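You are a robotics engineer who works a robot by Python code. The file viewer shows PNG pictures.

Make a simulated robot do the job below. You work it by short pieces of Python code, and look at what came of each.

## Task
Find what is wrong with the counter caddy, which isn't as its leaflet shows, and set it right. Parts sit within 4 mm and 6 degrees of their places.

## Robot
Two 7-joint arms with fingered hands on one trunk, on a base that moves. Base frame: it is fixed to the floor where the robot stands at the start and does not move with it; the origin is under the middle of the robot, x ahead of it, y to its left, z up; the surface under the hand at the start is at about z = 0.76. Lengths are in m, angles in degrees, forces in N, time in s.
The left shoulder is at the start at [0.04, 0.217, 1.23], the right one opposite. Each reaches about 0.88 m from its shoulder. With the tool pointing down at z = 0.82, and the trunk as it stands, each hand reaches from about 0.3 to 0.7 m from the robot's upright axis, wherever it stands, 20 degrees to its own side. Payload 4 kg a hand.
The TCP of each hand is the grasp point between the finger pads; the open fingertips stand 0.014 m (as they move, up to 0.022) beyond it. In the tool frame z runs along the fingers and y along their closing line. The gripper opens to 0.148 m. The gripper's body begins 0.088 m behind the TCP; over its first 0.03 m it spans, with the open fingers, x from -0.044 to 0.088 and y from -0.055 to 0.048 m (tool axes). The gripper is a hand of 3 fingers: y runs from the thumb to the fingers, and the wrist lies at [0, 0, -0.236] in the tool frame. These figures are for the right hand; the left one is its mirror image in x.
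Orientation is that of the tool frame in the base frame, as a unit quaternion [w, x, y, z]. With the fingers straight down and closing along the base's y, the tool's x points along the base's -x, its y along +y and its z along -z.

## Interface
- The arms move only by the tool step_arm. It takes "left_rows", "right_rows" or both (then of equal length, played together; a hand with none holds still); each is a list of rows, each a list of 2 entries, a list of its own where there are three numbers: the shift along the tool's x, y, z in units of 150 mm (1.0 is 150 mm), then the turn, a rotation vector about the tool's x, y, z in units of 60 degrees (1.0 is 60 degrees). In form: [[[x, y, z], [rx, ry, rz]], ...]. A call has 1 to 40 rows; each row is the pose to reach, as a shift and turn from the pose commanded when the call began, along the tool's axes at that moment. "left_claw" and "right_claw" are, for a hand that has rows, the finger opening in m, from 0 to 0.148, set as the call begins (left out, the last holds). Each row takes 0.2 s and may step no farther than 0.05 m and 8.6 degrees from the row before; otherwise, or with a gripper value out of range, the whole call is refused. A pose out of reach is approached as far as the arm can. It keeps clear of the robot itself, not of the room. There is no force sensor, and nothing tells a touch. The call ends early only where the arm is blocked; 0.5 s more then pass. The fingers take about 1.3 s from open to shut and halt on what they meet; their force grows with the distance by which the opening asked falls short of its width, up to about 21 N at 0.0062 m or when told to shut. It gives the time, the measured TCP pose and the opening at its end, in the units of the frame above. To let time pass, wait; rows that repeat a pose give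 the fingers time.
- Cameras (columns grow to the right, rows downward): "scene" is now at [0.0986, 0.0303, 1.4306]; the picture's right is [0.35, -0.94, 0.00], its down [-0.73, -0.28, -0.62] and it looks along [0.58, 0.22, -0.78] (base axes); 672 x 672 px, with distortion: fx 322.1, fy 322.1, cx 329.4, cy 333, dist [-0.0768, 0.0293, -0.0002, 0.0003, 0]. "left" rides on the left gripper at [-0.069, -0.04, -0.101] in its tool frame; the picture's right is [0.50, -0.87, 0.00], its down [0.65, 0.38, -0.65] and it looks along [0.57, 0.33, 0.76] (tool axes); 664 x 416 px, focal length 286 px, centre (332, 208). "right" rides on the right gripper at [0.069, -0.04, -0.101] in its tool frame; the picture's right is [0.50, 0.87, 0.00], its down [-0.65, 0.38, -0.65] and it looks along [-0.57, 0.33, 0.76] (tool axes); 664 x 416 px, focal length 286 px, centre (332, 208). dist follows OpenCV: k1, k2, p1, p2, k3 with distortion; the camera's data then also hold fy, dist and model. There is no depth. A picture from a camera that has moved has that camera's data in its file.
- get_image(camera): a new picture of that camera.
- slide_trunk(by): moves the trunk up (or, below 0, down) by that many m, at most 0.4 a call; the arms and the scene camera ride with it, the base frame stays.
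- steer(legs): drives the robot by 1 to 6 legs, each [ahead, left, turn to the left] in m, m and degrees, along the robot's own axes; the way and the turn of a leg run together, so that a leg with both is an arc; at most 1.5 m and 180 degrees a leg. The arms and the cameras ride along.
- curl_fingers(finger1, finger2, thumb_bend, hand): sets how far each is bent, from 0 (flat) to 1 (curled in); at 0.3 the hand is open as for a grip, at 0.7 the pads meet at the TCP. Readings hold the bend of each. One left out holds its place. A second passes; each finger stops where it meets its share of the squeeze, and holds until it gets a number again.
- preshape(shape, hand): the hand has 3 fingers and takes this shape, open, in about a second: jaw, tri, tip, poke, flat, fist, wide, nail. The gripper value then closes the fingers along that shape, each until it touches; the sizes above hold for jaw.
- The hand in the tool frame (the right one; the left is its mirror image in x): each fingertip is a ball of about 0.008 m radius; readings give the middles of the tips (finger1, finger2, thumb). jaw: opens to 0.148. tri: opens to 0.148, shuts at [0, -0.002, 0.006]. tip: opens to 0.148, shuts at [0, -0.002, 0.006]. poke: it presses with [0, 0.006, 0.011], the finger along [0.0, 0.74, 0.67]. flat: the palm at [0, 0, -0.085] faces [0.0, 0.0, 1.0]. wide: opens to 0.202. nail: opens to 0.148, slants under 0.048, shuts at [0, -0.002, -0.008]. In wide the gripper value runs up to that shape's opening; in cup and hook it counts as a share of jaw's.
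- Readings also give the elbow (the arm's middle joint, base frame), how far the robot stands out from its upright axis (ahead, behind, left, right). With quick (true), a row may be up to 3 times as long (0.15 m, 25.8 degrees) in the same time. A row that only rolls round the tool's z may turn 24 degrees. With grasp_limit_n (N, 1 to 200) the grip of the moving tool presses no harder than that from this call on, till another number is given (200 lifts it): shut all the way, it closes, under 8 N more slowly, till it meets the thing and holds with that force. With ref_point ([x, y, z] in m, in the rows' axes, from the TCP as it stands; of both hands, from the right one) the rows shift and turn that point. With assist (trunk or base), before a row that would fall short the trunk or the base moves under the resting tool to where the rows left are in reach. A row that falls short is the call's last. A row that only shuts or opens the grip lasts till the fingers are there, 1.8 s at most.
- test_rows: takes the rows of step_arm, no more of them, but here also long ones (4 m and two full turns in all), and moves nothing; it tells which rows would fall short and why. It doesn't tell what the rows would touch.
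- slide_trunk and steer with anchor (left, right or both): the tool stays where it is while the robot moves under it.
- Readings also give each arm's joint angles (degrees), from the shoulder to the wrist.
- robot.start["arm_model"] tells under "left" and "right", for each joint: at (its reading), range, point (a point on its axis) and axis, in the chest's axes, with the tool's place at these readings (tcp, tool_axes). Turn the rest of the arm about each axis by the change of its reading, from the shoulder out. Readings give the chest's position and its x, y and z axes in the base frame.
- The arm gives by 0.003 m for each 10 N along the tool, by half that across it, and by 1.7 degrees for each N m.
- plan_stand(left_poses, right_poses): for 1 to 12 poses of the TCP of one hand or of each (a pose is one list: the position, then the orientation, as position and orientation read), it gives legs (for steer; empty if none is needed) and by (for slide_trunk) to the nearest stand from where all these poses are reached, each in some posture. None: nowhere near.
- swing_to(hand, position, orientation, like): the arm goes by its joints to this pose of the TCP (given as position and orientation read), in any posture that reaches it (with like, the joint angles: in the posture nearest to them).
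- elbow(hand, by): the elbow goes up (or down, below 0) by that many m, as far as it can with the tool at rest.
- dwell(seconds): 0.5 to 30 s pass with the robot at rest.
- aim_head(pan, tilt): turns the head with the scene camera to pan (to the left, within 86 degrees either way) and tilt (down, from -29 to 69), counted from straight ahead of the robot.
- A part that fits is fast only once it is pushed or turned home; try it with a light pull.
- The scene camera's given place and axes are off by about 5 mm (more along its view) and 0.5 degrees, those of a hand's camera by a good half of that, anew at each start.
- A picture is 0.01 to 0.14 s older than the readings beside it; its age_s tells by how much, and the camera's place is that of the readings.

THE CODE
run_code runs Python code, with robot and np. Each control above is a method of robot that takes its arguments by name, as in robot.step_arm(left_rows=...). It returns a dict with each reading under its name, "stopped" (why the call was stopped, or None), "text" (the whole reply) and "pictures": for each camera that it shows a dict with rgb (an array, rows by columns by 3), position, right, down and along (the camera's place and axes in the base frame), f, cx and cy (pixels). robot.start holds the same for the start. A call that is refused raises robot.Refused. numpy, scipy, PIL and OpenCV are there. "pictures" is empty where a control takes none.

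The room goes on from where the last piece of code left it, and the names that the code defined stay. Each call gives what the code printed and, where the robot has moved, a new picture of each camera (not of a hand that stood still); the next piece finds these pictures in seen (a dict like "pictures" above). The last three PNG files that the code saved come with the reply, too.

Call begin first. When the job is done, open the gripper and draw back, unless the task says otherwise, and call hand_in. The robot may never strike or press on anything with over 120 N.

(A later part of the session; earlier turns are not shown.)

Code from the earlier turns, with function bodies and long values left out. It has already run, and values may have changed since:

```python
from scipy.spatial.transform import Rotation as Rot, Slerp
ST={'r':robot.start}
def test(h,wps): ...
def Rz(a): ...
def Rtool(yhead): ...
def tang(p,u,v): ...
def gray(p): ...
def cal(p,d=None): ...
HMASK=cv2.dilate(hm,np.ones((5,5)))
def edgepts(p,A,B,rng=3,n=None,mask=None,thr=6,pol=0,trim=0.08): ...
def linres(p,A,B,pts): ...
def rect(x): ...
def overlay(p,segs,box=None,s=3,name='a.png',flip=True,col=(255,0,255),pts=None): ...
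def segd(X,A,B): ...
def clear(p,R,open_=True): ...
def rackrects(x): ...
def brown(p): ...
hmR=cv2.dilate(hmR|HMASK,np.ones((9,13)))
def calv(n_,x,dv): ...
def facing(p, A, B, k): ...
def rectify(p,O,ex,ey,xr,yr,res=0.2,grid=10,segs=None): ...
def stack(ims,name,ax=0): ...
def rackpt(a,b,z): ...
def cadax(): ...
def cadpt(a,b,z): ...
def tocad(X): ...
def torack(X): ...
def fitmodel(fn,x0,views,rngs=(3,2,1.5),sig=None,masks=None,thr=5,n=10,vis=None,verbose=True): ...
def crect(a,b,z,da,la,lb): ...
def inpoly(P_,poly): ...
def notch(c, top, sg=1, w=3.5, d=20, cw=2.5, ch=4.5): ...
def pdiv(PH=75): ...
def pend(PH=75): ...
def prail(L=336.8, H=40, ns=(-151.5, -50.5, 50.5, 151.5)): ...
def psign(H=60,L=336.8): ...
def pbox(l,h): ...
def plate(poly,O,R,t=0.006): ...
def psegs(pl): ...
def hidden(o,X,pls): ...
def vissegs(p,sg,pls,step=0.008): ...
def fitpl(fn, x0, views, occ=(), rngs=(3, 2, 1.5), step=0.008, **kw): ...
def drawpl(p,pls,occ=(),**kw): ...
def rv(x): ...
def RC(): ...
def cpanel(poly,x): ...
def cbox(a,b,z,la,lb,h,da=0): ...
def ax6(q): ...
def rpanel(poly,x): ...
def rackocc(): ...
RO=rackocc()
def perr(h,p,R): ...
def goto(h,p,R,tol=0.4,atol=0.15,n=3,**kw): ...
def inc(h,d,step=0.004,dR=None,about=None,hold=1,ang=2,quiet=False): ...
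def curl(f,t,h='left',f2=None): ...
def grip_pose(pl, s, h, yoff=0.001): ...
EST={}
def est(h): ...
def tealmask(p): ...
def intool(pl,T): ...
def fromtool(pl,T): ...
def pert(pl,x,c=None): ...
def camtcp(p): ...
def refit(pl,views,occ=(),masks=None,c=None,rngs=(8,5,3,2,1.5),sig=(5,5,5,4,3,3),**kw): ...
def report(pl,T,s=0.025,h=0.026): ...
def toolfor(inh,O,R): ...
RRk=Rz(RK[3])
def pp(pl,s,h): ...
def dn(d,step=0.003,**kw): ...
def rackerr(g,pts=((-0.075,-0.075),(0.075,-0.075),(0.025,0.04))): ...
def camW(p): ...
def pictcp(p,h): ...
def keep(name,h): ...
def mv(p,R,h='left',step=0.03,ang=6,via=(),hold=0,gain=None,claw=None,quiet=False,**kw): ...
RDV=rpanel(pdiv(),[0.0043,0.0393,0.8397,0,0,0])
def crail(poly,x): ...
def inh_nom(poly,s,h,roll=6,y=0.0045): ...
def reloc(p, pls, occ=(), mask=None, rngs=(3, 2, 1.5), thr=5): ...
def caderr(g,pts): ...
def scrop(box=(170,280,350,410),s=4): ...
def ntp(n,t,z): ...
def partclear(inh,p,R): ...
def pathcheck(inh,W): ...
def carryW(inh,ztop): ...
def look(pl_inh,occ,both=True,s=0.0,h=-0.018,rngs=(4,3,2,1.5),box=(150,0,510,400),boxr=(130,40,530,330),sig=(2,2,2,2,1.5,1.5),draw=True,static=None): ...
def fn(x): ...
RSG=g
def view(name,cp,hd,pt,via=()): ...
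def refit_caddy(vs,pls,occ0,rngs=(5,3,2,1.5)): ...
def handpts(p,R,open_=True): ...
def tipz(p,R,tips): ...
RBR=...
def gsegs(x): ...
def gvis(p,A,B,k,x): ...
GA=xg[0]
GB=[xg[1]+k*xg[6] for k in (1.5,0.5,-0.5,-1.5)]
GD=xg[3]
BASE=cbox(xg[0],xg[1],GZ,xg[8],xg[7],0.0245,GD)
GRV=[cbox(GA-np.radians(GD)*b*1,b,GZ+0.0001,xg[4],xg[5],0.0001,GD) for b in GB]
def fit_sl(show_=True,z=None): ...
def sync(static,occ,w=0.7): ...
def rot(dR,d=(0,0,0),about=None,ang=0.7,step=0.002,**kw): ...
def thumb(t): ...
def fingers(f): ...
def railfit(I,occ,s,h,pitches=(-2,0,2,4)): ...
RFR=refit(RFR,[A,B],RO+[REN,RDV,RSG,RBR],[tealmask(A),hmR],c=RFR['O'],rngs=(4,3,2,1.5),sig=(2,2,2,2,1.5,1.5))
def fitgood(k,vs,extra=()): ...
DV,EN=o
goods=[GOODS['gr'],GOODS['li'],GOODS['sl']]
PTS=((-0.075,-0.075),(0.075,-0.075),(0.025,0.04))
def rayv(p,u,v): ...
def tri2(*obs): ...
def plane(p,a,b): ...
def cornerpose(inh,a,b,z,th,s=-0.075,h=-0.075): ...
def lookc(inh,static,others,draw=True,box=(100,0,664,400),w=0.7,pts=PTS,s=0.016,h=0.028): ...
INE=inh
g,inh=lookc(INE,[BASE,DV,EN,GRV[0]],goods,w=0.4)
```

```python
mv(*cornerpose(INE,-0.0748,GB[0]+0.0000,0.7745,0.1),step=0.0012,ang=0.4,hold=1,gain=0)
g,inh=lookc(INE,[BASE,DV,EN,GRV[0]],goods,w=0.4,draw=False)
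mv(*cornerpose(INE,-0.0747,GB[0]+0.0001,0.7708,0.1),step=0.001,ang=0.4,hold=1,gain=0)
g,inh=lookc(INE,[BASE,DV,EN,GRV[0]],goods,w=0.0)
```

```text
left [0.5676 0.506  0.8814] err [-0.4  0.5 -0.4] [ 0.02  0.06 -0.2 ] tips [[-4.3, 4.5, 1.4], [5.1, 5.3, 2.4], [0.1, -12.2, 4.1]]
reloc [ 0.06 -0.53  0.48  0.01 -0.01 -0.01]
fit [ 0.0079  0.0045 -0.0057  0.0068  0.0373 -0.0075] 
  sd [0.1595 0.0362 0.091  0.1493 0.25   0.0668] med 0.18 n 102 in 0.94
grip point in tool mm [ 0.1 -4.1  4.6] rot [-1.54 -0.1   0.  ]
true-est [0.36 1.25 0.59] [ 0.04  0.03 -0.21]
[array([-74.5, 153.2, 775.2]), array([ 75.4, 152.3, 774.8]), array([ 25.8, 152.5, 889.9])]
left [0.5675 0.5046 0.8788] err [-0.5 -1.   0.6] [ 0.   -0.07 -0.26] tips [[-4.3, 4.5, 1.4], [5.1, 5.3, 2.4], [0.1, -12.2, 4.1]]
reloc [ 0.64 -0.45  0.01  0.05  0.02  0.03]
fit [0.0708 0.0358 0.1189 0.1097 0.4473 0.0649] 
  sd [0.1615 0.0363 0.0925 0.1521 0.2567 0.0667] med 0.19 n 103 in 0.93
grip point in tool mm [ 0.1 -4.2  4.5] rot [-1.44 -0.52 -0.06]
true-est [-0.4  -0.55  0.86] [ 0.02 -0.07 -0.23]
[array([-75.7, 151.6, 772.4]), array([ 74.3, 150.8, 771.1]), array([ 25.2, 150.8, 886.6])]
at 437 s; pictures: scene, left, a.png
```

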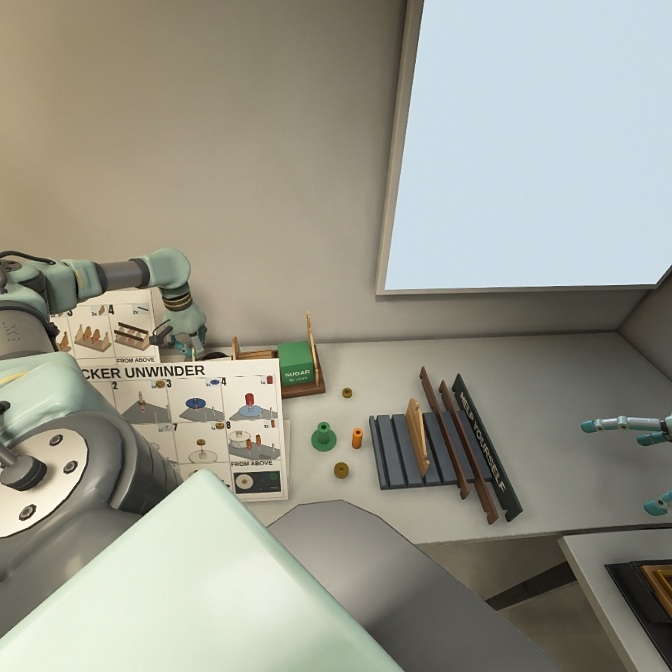

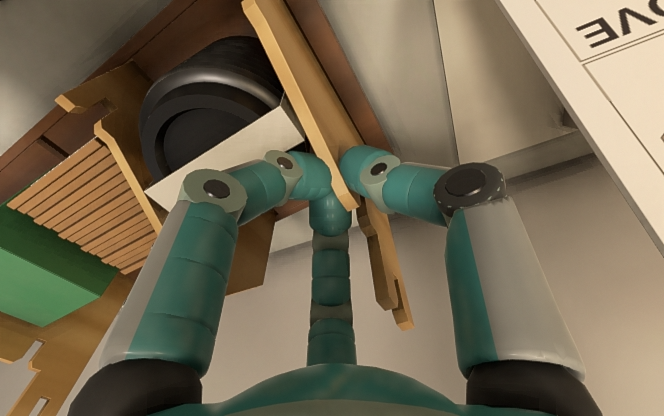

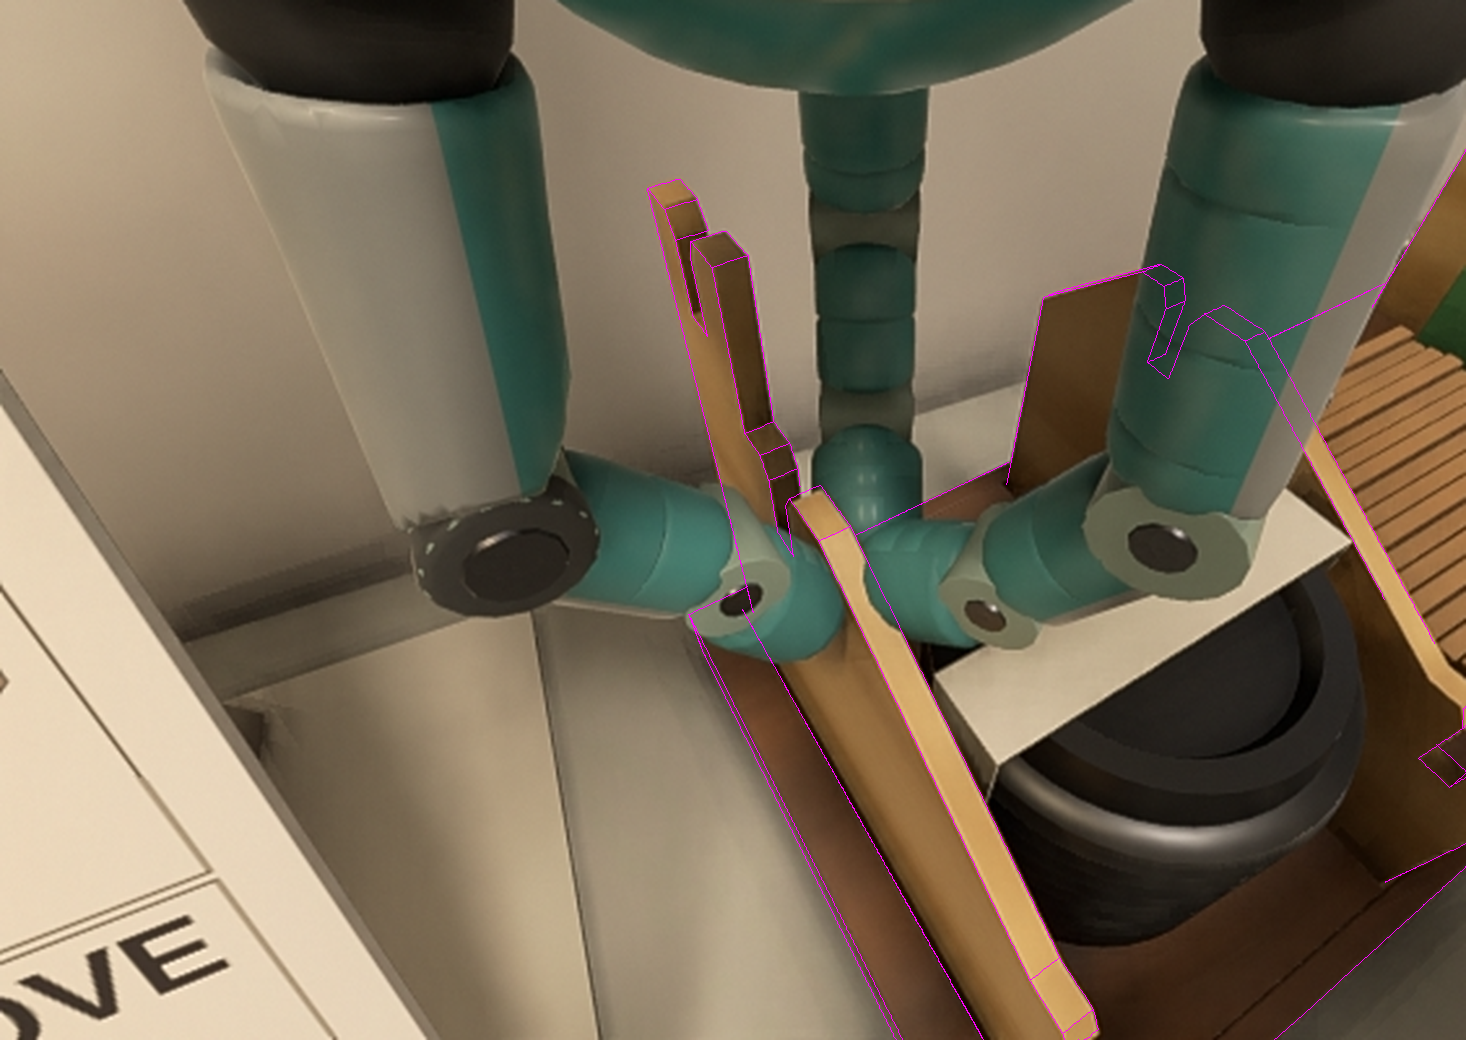

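```python
p,R=est('left')
mv(p+[0,0,0.0012],R,claw=0.019,hold=3,gain=0)
EL=cpanel(pend(),[0,GB[0],0.8466,0,0,GD])
g,_=lookc(intool(EL,est('left')),[BASE,DV,EN,GRV[0]],goods,w=0.4,draw=False)
dn([0,0,0.012],step=0.003,gain=0.2)
mv(*est('left'),claw=0.035,hold=2,gain=0.2)
dn([0,0,0.06],step=0.01)
g,_=lookc(intool(EL,est('left')),[BASE,DV,EN],goods,w=0.5)
```

```text
left [0.5667 0.5051 0.8786] err [-1.3 -0.5 -0.8] [-0.01 -0.   -0.25] tips [[-6.7, 5.3, 3.6], [8.1, 6.4, 3.5], [-0.4, -14.6, 4.2]]
reloc [ 0.47 -0.25  0.19  0.05  0.02  0.03]
fit [ 1.182   0.8606  0.4524 -0.4747  0.5578  0.0787] 
  sd [0.1559 0.0362 0.0882 0.1409 0.236  0.0647] med 0.2 n 103 in 0.9
grip point in tool mm [ 0.7 -5.   4.4] rot [-2.02 -0.53 -0.08]
true-est [-0.96  0.07 -0.14] [ 0.04 -0.   -0.22]
[array([-75.8, 152. , 772.8]), array([ 74.2, 151.3, 771.3]), array([ 25.3, 152.4, 886.8])]
left [0.5666 0.5053 0.8904] err [-1.  -0.2 -0.9] [ 0.04  0.04 -0.13] tips [[-8.9, 7.0, 2.3], [7.9, 5.8, 1.4], [-0.3, -14.7, 4.9]]
left [0.5666 0.5053 0.8903] err [-0.8 -0.2 -0.8] [ 0.03  0.04 -0.09] tips [[-21.2, 12.7, 6.8], [22.5, 12.1, 6.2], [0.0, -24.9, 5.6]]
left [0.566  0.505  0.9509] err [-1.3 -0.4 -0.1] [-0.1   0.12 -0.05] tips [[-21.2, 12.7, 6.8], [22.5, 12.1, 6.2], [0.0, -24.9, 5.6]]
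reloc [-0.23  0.33 -0.06  0.04 -0.03 -0.01]
fit [ 0.1553  0.2822  0.4617 -0.1295  0.8507 -0.0437] 
  sd [1.121  0.4035 1.2871 0.2422 0.8274 0.1029] med 0.1 n 71 in 0.9
grip point in tool mm [ 0.4 -2.1 75.9] rot [-1.69 -0.66 -0.16]
true-est [ 0.01 -0.13  0.51] [ 0.02 -0.04 -0.01]
[array([-77.4, 151.5, 773.8]), array([ 72.6, 151.1, 771.7]), array([ 24.3, 151.4, 887.4])]
at 443 s; pictures: scene, left, a.png
```

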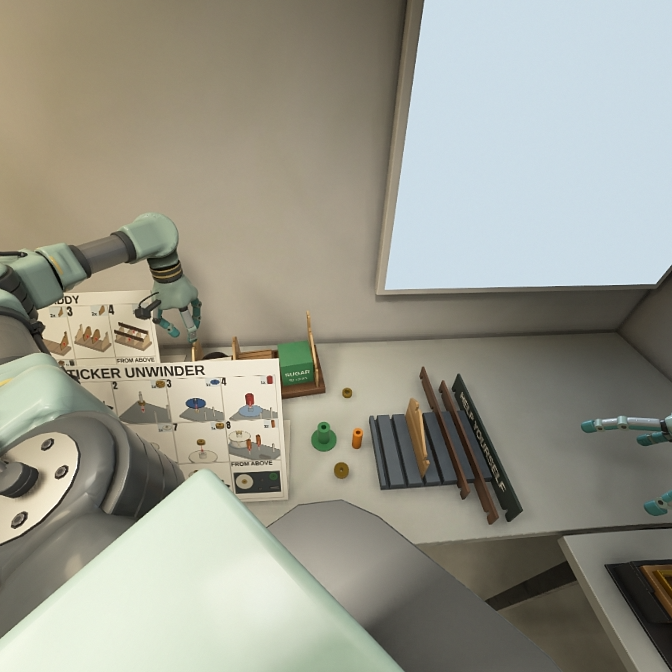

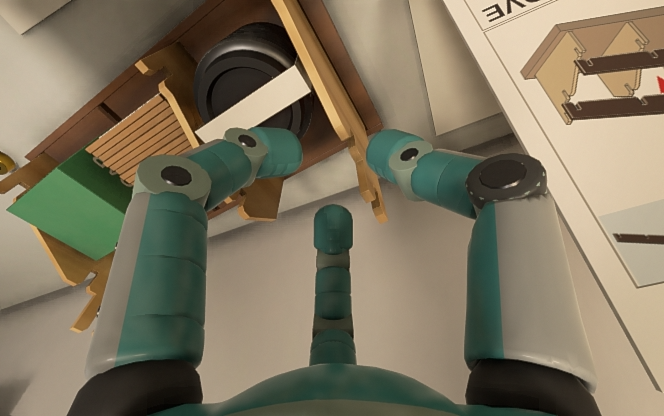

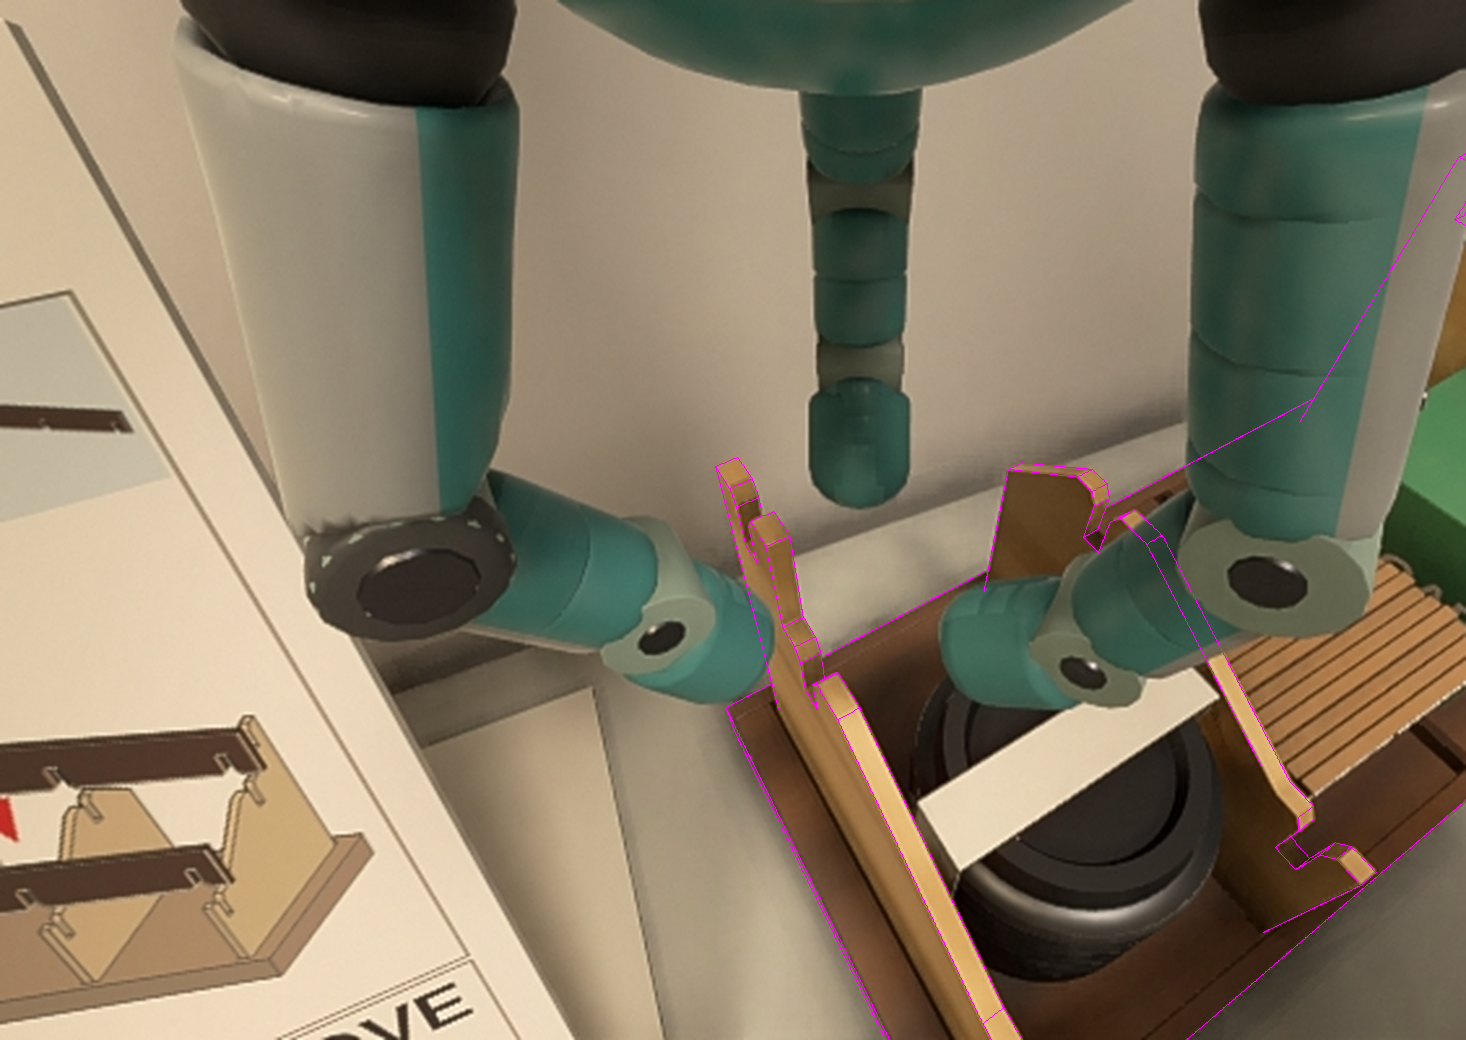

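```python
p,R=est('left')
mv(p+RC()@[0,-0.03,0.07],R,step=0.02)
mv(*est('left'),claw=0.148,hold=2,quiet=True)
V1=view('c1',[0.53,0.36,1.10],40,56)
V2=view('c2',[0.64,0.29,1.08],105,52)
Vs=[V1,V2]
Vr=[reloc(v,[BASE,DV,EN],goods+[EL],HMASK) for v in Vs]
o=refit_caddy(Vr,[EL,DV],[BASE,EN]+goods)
for i,v in enumerate(Vr):
    drawpl(v,[BASE,EN]+o,[BASE,EN]+o+goods,box=(80,0,584,330),s=2.6,name='abc'[i]+'.png')
```

```text
left [0.5811 0.4791 1.0216] err [1.5 0.9 0.5] [ 0.15 -0.1  -0.03] tips [[-21.2, 12.7, 6.8], [22.5, 12.1, 6.2], [0.0, -24.9, 5.6]]
reloc [ 0.36 -0.08  0.67  0.02 -0.06 -0.13]
reloc [-0.24 -1.09 -0.33 -0.04  0.02  0.  ]
O [ -0.2 151.1 846.5] up [ 0.1  -0.13] dir 0.07
O [  0.2  50.9 846.5] up [0.06 0.1 ] dir -0.12
at 451 s; pictures: scene, left, a.png, b.png
```

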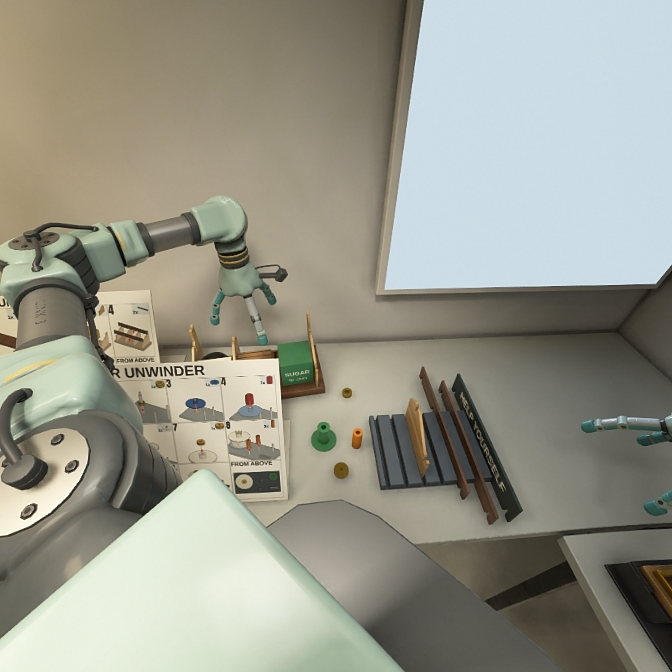

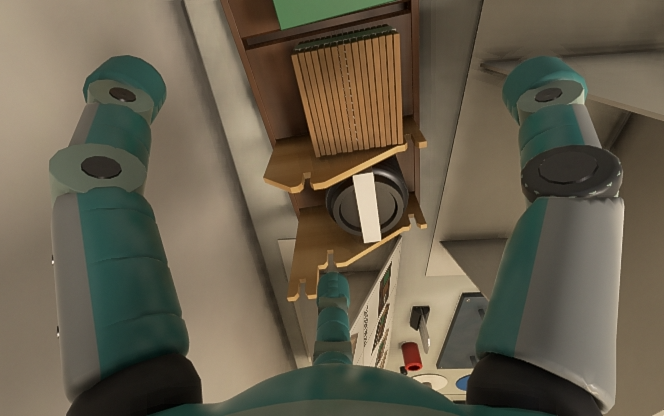

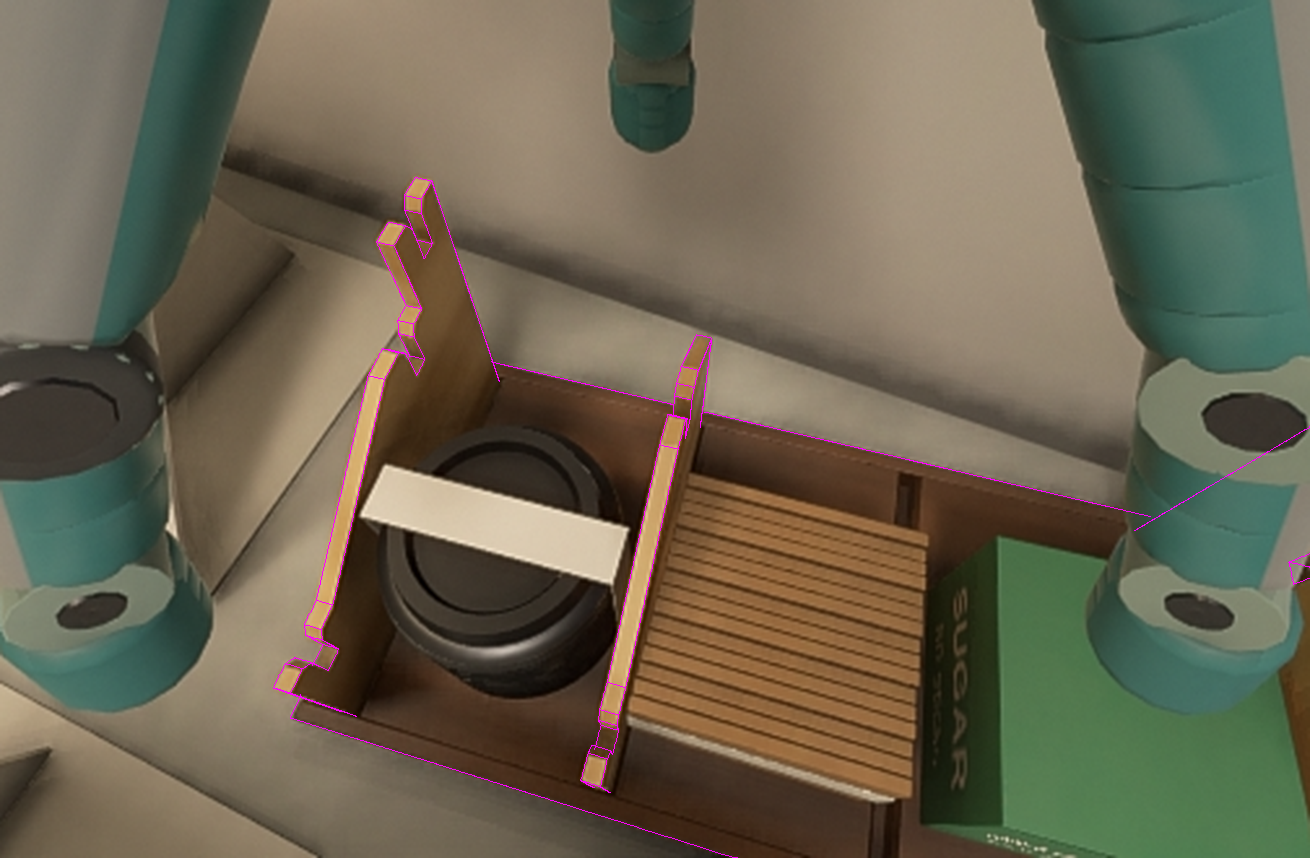

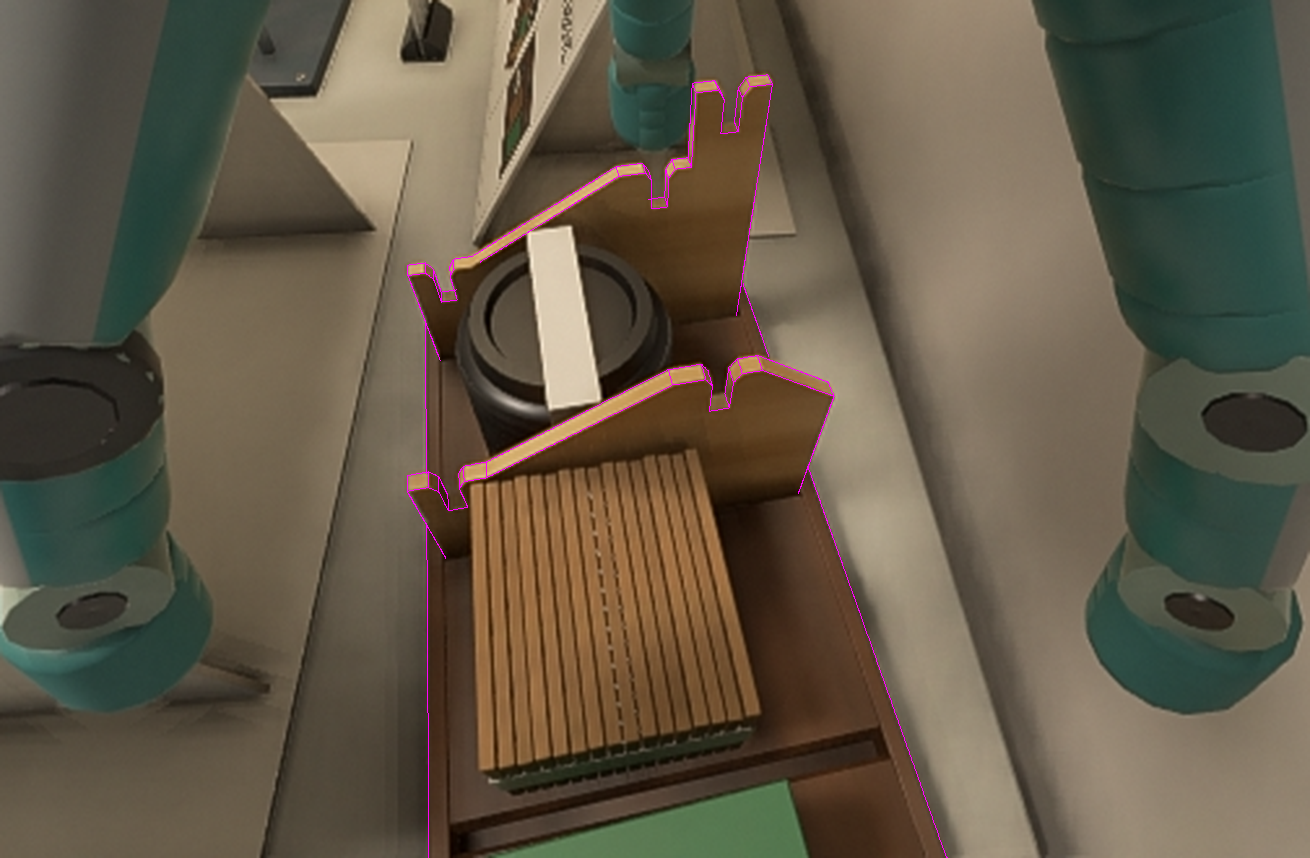

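```python
EL=o[0]
IND=inh_nom(pdiv(),0.012,0.027,-1.7,-0.004)
pg,Rg=toolfor(IND,RDV['O'],RDV['R'])
w0=(ntp(0.68,0.22,1.04),Rtool(0)); w1=(ntp(0.62,0.0,1.02),Rtool(-50)); w2=(pg+[0,0,0.08],Rg)
pathcheck(None,[w0,w1,w2])
mv(*w2,via=[w0,w1],step=0.03,ang=6)
mv(*w2,claw=0.045,hold=3,quiet=True)
A=sync(RO,[RDV,RSG,RBR,RFR])
B=reloc(cal(keep('curr','right')),RO,[RDV,RSG,RBR,RFR],hmR)
g=refit(RDV,[A,B],RO+[RSG,RBR,RFR],[tealmask(A),hmR],rngs=(3,2,1.5),sig=(2,2,2,2,1.5,1.5))
rackerr(g); rackerr(RDV)
drawpl(A,[g]+RO,RO+[g],box=(100,0,564,400),s=2.4,name='a.png')
```

```text
part leaf/wall/zmin, hand leaf/wall [9.    9.    9.    0.103 0.091]
part leaf/wall/zmin, hand leaf/wall [9.    9.    9.    0.073 0.119]
part leaf/wall/zmin, hand leaf/wall [9.    9.    9.    0.068 0.189]
left [ 0.5275 -0.0583  0.9524] err [ 0.2 -1.2 -0.1] [-0.35  0.18  0.01] tips [[-71.4, 40.8, 5.9], [71.0, 40.7, 5.3], [0.3, -82.0, 6.5]]
reloc [-0.23 -0.36 -0.03  0.    0.01 -0.01]
true-est [ 1.09 -0.64  0.73] [ 0.09 -0.08  0.01]
reloc [ 0.03 -1.57 -0.92 -0.03  0.02 -0.03]
fit [ 0.8696 -0.665  -0.7498  0.0045  0.2112  0.0275] 
  sd [0.0883 0.0558 0.1349 0.1257 0.1677 0.0545] med 0.19 n 193 in 0.73
[array([-70.1,  38.6, 764.2]), array([ 79.9,  38.7, 763.7]), array([ 30.3,  38.6, 878.9])]
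[array([-70.7,  39.3, 764.7]), array([ 79.3,  39.3, 764.7]), array([ 29.3,  39.3, 879.7])]
at 459 s; pictures: scene, left, a.png
```

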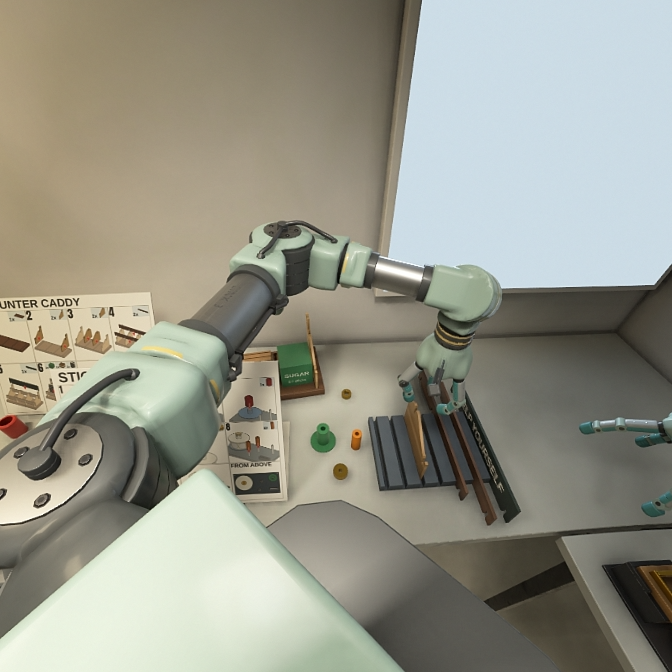

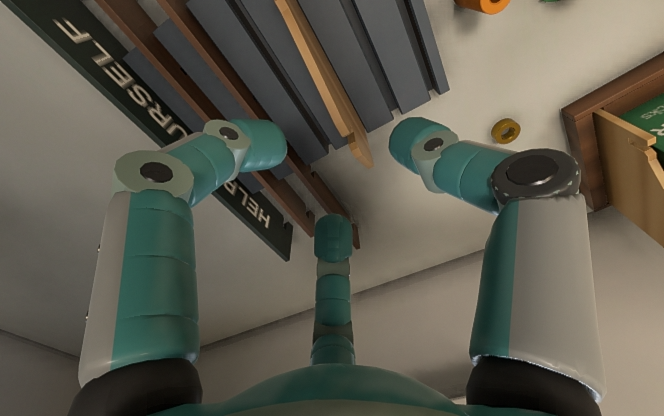

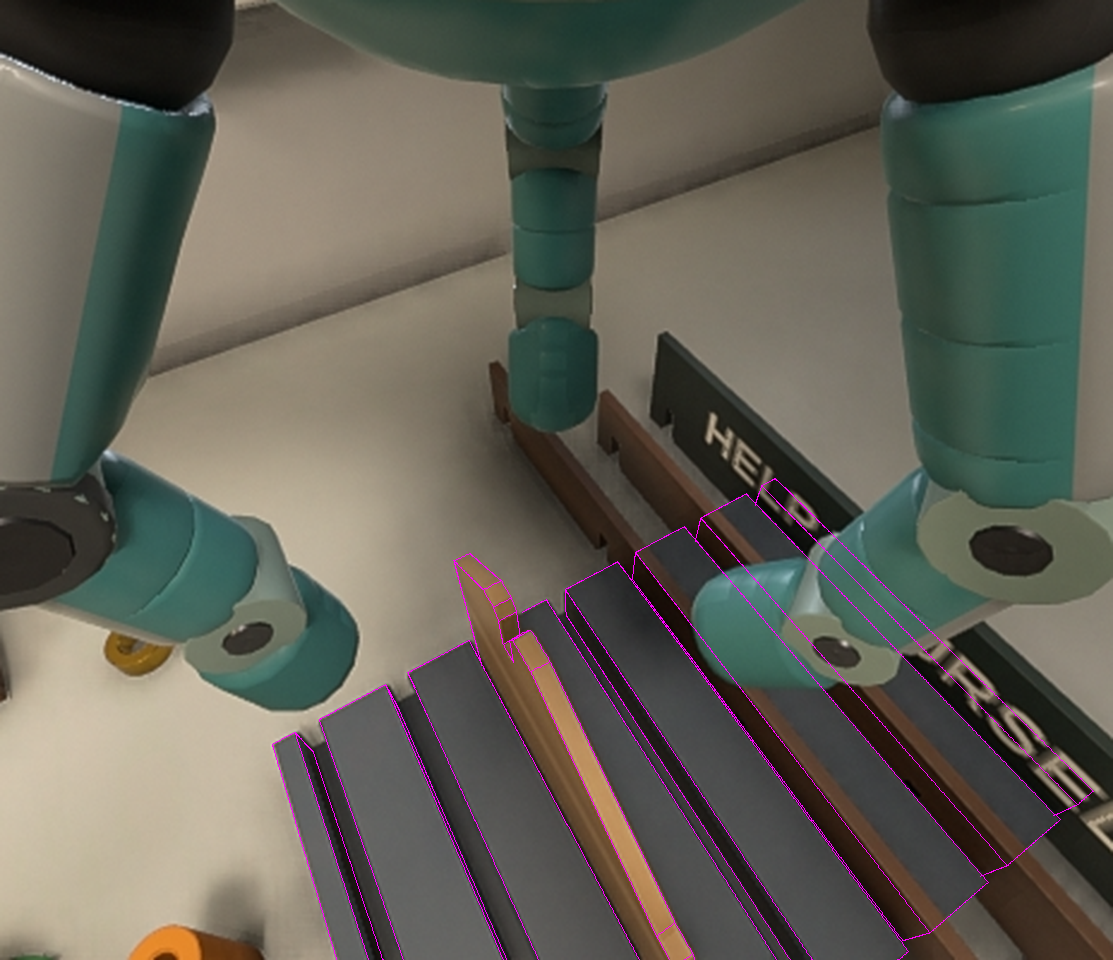

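```python
RDV=plate(pdiv(),rackpt(0.0052,0.0386,0.8391),RRk)
pg,Rg=toolfor(IND,RDV['O'],RDV['R'])
mv(pg+[0,0,0.02],Rg,step=0.015)
A=sync(RO,[RDV,RSG,RBR,RFR])
mv(pg,Rg,step=0.006,gain=0.4)
occR=RO+[RSG,RBR,RFR]
g,inh=look(intool(RDV,est('left')),occR,s=0.012,h=0.027,static=RO,draw=False)
t=inh['O']+inh['R']@[0.012,0,0.027]
assert abs(t[0])<0.002 and abs(t[1]+0.004)<0.002 and abs(t[2]-0.006)<0.002,t
A0=ST['A']; g0=refit(g,[A0],occR,[tealmask(A0)],c=A0['tcp'][0],rngs=(3,2,1.5),sig=(2,2,2,2,1.5,1.5)); report(g0,A0['tcp'],0.012,0.027); rackerr(g0)
mv(*est('left'),claw=0.016,hold=2,gain=0)
mv(*est('left'),claw=0.0,hold=3,gain=0)
dn([0,0,0.03],step=0.005,gain=0.3)
g,IND=look(inh,occR,s=0.012,h=0.027,static=RO,boxr=(300,150,600,400))
rackerr(g)
```

```text
left [ 0.5277 -0.0581  0.8925] err [-0.7 -0.6  0.6] [-0.11 -0.22  0.11] tips [[-25.8, 15.1, 4.6], [26.1, 15.4, 6.2], [-0.1, -29.8, 6.2]]
reloc [ 0.25 -0.36 -1.17  0.02  0.01 -0.03]
true-est [-0.21  0.4  -0.55] [ 0.02 -0.   -0.02]
left [ 0.5287 -0.0573  0.8717] err [ 0.3  0.2 -0.2] [-0.23 -0.13  0.05] tips [[-25.8, 15.1, 4.6], [26.1, 15.4, 6.2], [-0.1, -29.8, 6.2]]
reloc [ 0.23 -0.07 -0.24  0.04  0.   -0.02]
reloc [ 0.14 -1.62 -0.91 -0.03  0.02 -0.03]
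fit [-1.145   0.3237  0.6135  0.614  -0.3267  0.5147] 
  sd [0.1828 0.0626 0.1209 0.2599 0.1905 0.1463] med 0.28 n 166 in 0.7
grip point in tool mm [-1.3 -4.4  5.2] rot [-0.93  0.29 -0.49]
fit [ 0.1152  0.075   0.462  -0.6242  1.192  -0.6634] 
  sd [0.1744 0.0654 0.1444 0.5059 0.2757 0.2429] med 0.15 n 61 in 0.93
grip point in tool mm [-1.2 -4.4  4.8] rot [-1.56 -0.9   0.18]
[array([-71.4,  39.2, 766.2]), array([ 78.6,  38.8, 764. ]), array([ 30.3,  39.1, 879.8])]
left [ 0.5288 -0.0572  0.8719] err [ 0.3  0.2 -0. ] [-0.09 -0.08  0.02] tips [[-8.9, 5.8, 4.3], [7.3, 5.5, 2.9], [0.3, -13.6, 4.8]]
left [ 0.5288 -0.0572  0.8714] err [ 0.3  0.2 -0.5] [-0.09 -0.08  0.02] tips [[-5.2, 4.4, 1.8], [5.3, 4.5, 1.9], [-0.3, -10.9, 4.7]]
left [ 0.5292 -0.0578  0.901 ] err [ 0.7 -0.4 -0.8] [-0.01 -0.13 -0.1 ] tips [[-5.2, 4.4, 1.8], [5.3, 4.5, 1.9], [-0.3, -10.9, 4.7]]
reloc [ 1.06 -0.42  0.87 -0.01 -0.03  0.03]
reloc [ 0.02 -1.69 -0.89 -0.02  0.03 -0.03]
fit [-0.0772 -0.6318  0.7574 -0.6737  0.3138 -0.7787] 
  sd [0.1482 0.0572 0.0941 0.0412 0.1266 0.0562] med 0.21 n 227 in 0.72
grip point in tool mm [-1.3 -3.7  4.5] rot [-1.6  -0.02  0.29]
[array([-69.6,  37.4, 794.7]), array([ 80.4,  36.5, 795.1]), array([ 30.1,  37.1, 910. ])]
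at 467 s; pictures: scene, left, a.png, b.png
```

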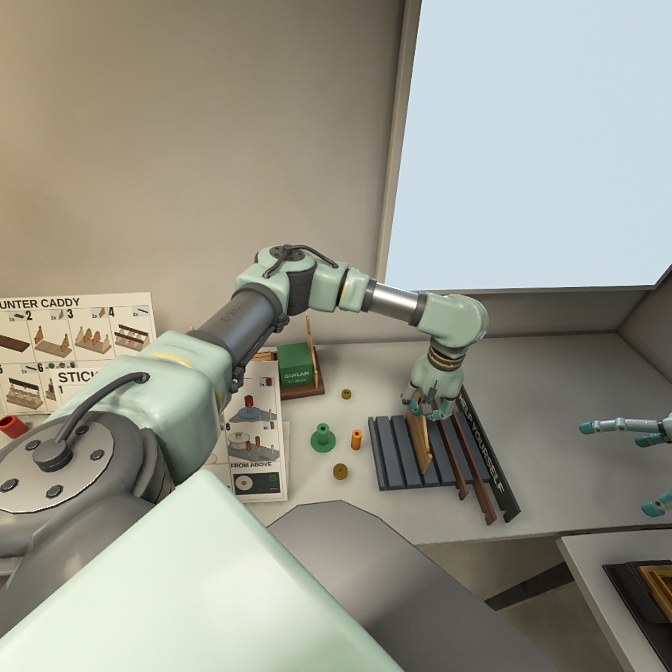

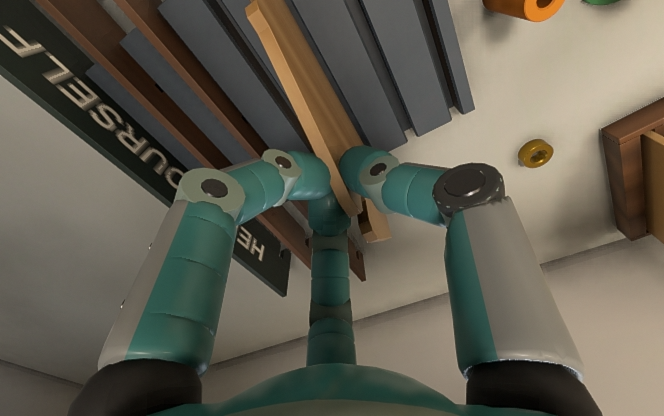

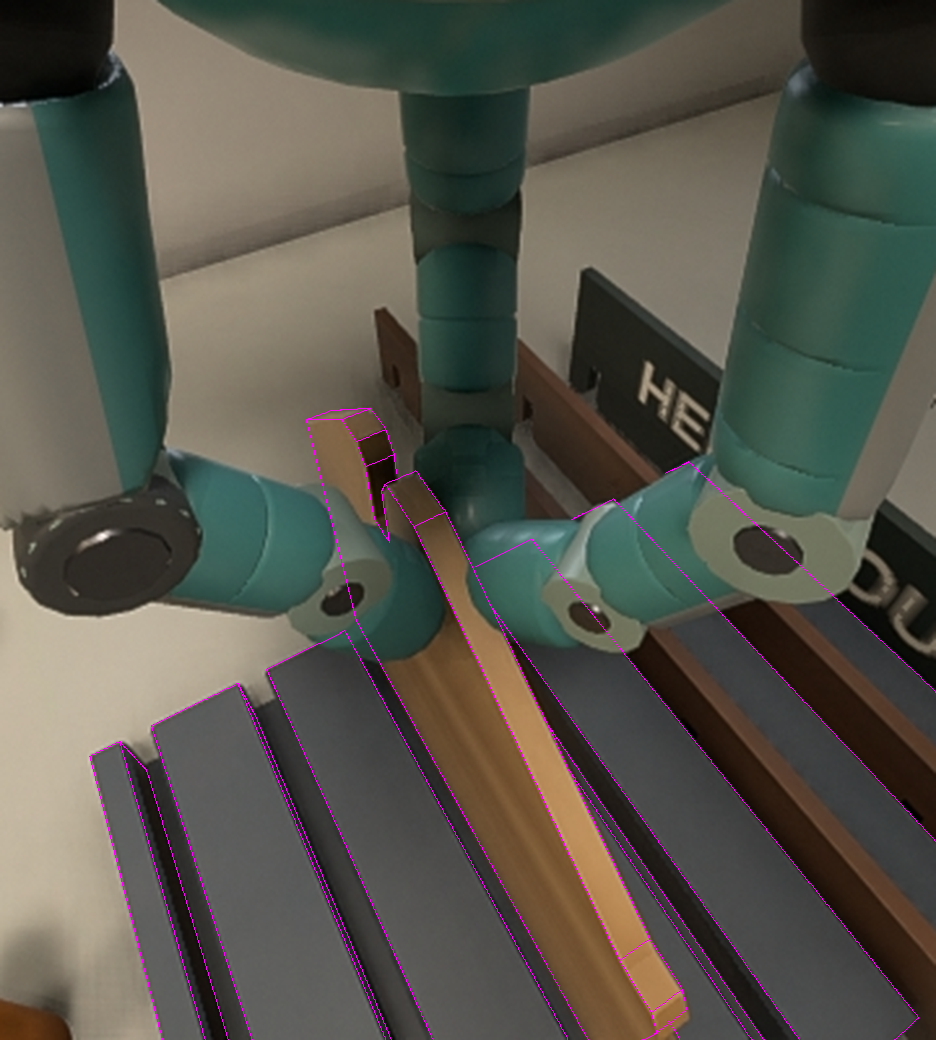

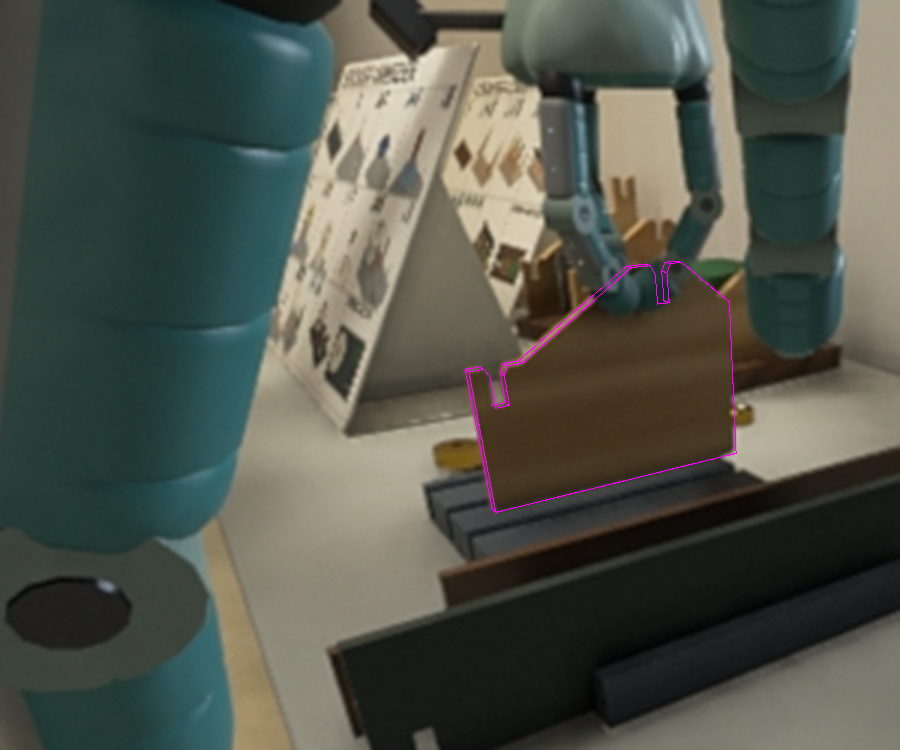

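```python
A0=ST['A']; g0=refit(g,[A0],occR,[tealmask(A0)],c=A0['tcp'][0],rngs=(3,2,1.5),sig=(2,2,2,2,1.5,1.5)); report(g0,A0['tcp'],0.012,0.027)
IND_L=intool(g0,A0['tcp'])
dn([0,0,0.03],step=0.01)
g,IND2=look(IND,occR,s=0.012,h=0.027,static=RO,draw=False)
WD=[toolfor(IND,rackpt(0.02,0.05,1.015),RRk),toolfor(IND,cadpt(-0.03,-0.17,1.025),RC()),toolfor(IND,cadpt(-0.01,GB[2],1.015),RC()),toolfor(IND,cadpt(0,GB[2],0.96),RC())]
pathcheck(IND,WD)
r=test('left',WD+[toolfor(IND,cadpt(0,GB[2],0.8466),RC())]); assert 'every row' in r['text']
mv(*WD[1],via=WD[:1],step=0.015,ang=3)
mv(*WD[3],via=WD[2:3],step=0.012,ang=3,hold=1)
g,inh=lookc(IND,[BASE,DV,EN,EL,GRV[2]],goods,s=0.012,h=0.027,box=(60,0,624,400))
```

```text
fit [-0.2074  0.1554  0.472  -0.0692  0.608  -0.1794] 
  sd [0.1814 0.0634 0.147  0.0425 0.2923 0.0837] med 0.1 n 82 in 0.94
grip point in tool mm [-1.6 -3.9  4. ] rot [-1.67 -0.62  0.48]
left [ 0.5309 -0.0575  0.9327] err [ 2.2 -0.1  1. ] [0.29 0.49 0.04] tips [[-5.2, 4.4, 1.8], [5.3, 4.5, 1.9], [-0.3, -10.9, 4.7]]
reloc [-0.7   0.06 -0.61  0.02  0.03  0.02]
reloc [ 0.06 -1.81 -0.79 -0.    0.02 -0.03]
fit [-0.6326  0.2058  0.4616 -0.059  -0.2519  0.0398] 
  sd [0.1128 0.056  0.0899 0.0414 0.1213 0.0571] med 0.27 n 217 in 0.76
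grip point in tool mm [-1.9 -3.9  4.1] rot [-1.66  0.23  0.25]
part leaf/wall/zmin, hand leaf/wall [0.27  0.235 0.848 0.217 0.244]
part leaf/wall/zmin, hand leaf/wall [0.136 0.065 0.942 0.149 0.076]
part leaf/wall/zmin, hand leaf/wall [0.102 0.06  0.94  0.142 0.071]
part leaf/wall/zmin, hand leaf/wall [0.107 0.05  0.885 0.112 0.062]
every row is in reach
left fingertips at the last pose, as now bent (base frame): [[0.65, 0.317, 0.874], [0.66, 0.322, 0.874], [0.649, 0.334, 0.873]]
left [0.6782 0.2029 1.0568] err [-0.3  0.5  0.4] [ 0.16 -0.16 -0.33] tips [[-5.2, 4.4, 1.8], [5.3, 4.5, 1.9], [-0.3, -10.9, 4.7]]
left [0.6524 0.3238 0.9908] err [-0.2 -0.7 -0.6] [-0.42 -0.1   0.24] tips [[-4.8, 5.4, 1.8], [5.3, 4.5, 1.9], [-0.3, -10.9, 4.7]]
reloc [ 0.7  -1.2   0.3   0.02 -0.02 -0.02]
fit [-0.0264  0.0845  0.4661  0.0585  0.6424 -0.2849] 
  sd [0.1368 0.0642 0.1404 0.0425 0.2045 0.0696] med 0.14 n 83 in 0.94
grip point in tool mm [-1.4 -3.8  4. ] rot [-1.54 -0.66  0.59]
true-est [ 0.1  -0.93  0.57] [ 0.01 -0.03 -0.02]
[array([-76.7, -50.8, 886.6]), array([ 73.3, -51. , 884.7]), array([  24.8,  -50.2, 1000.3])]
at 479 s; pictures: scene, left, a.png
```

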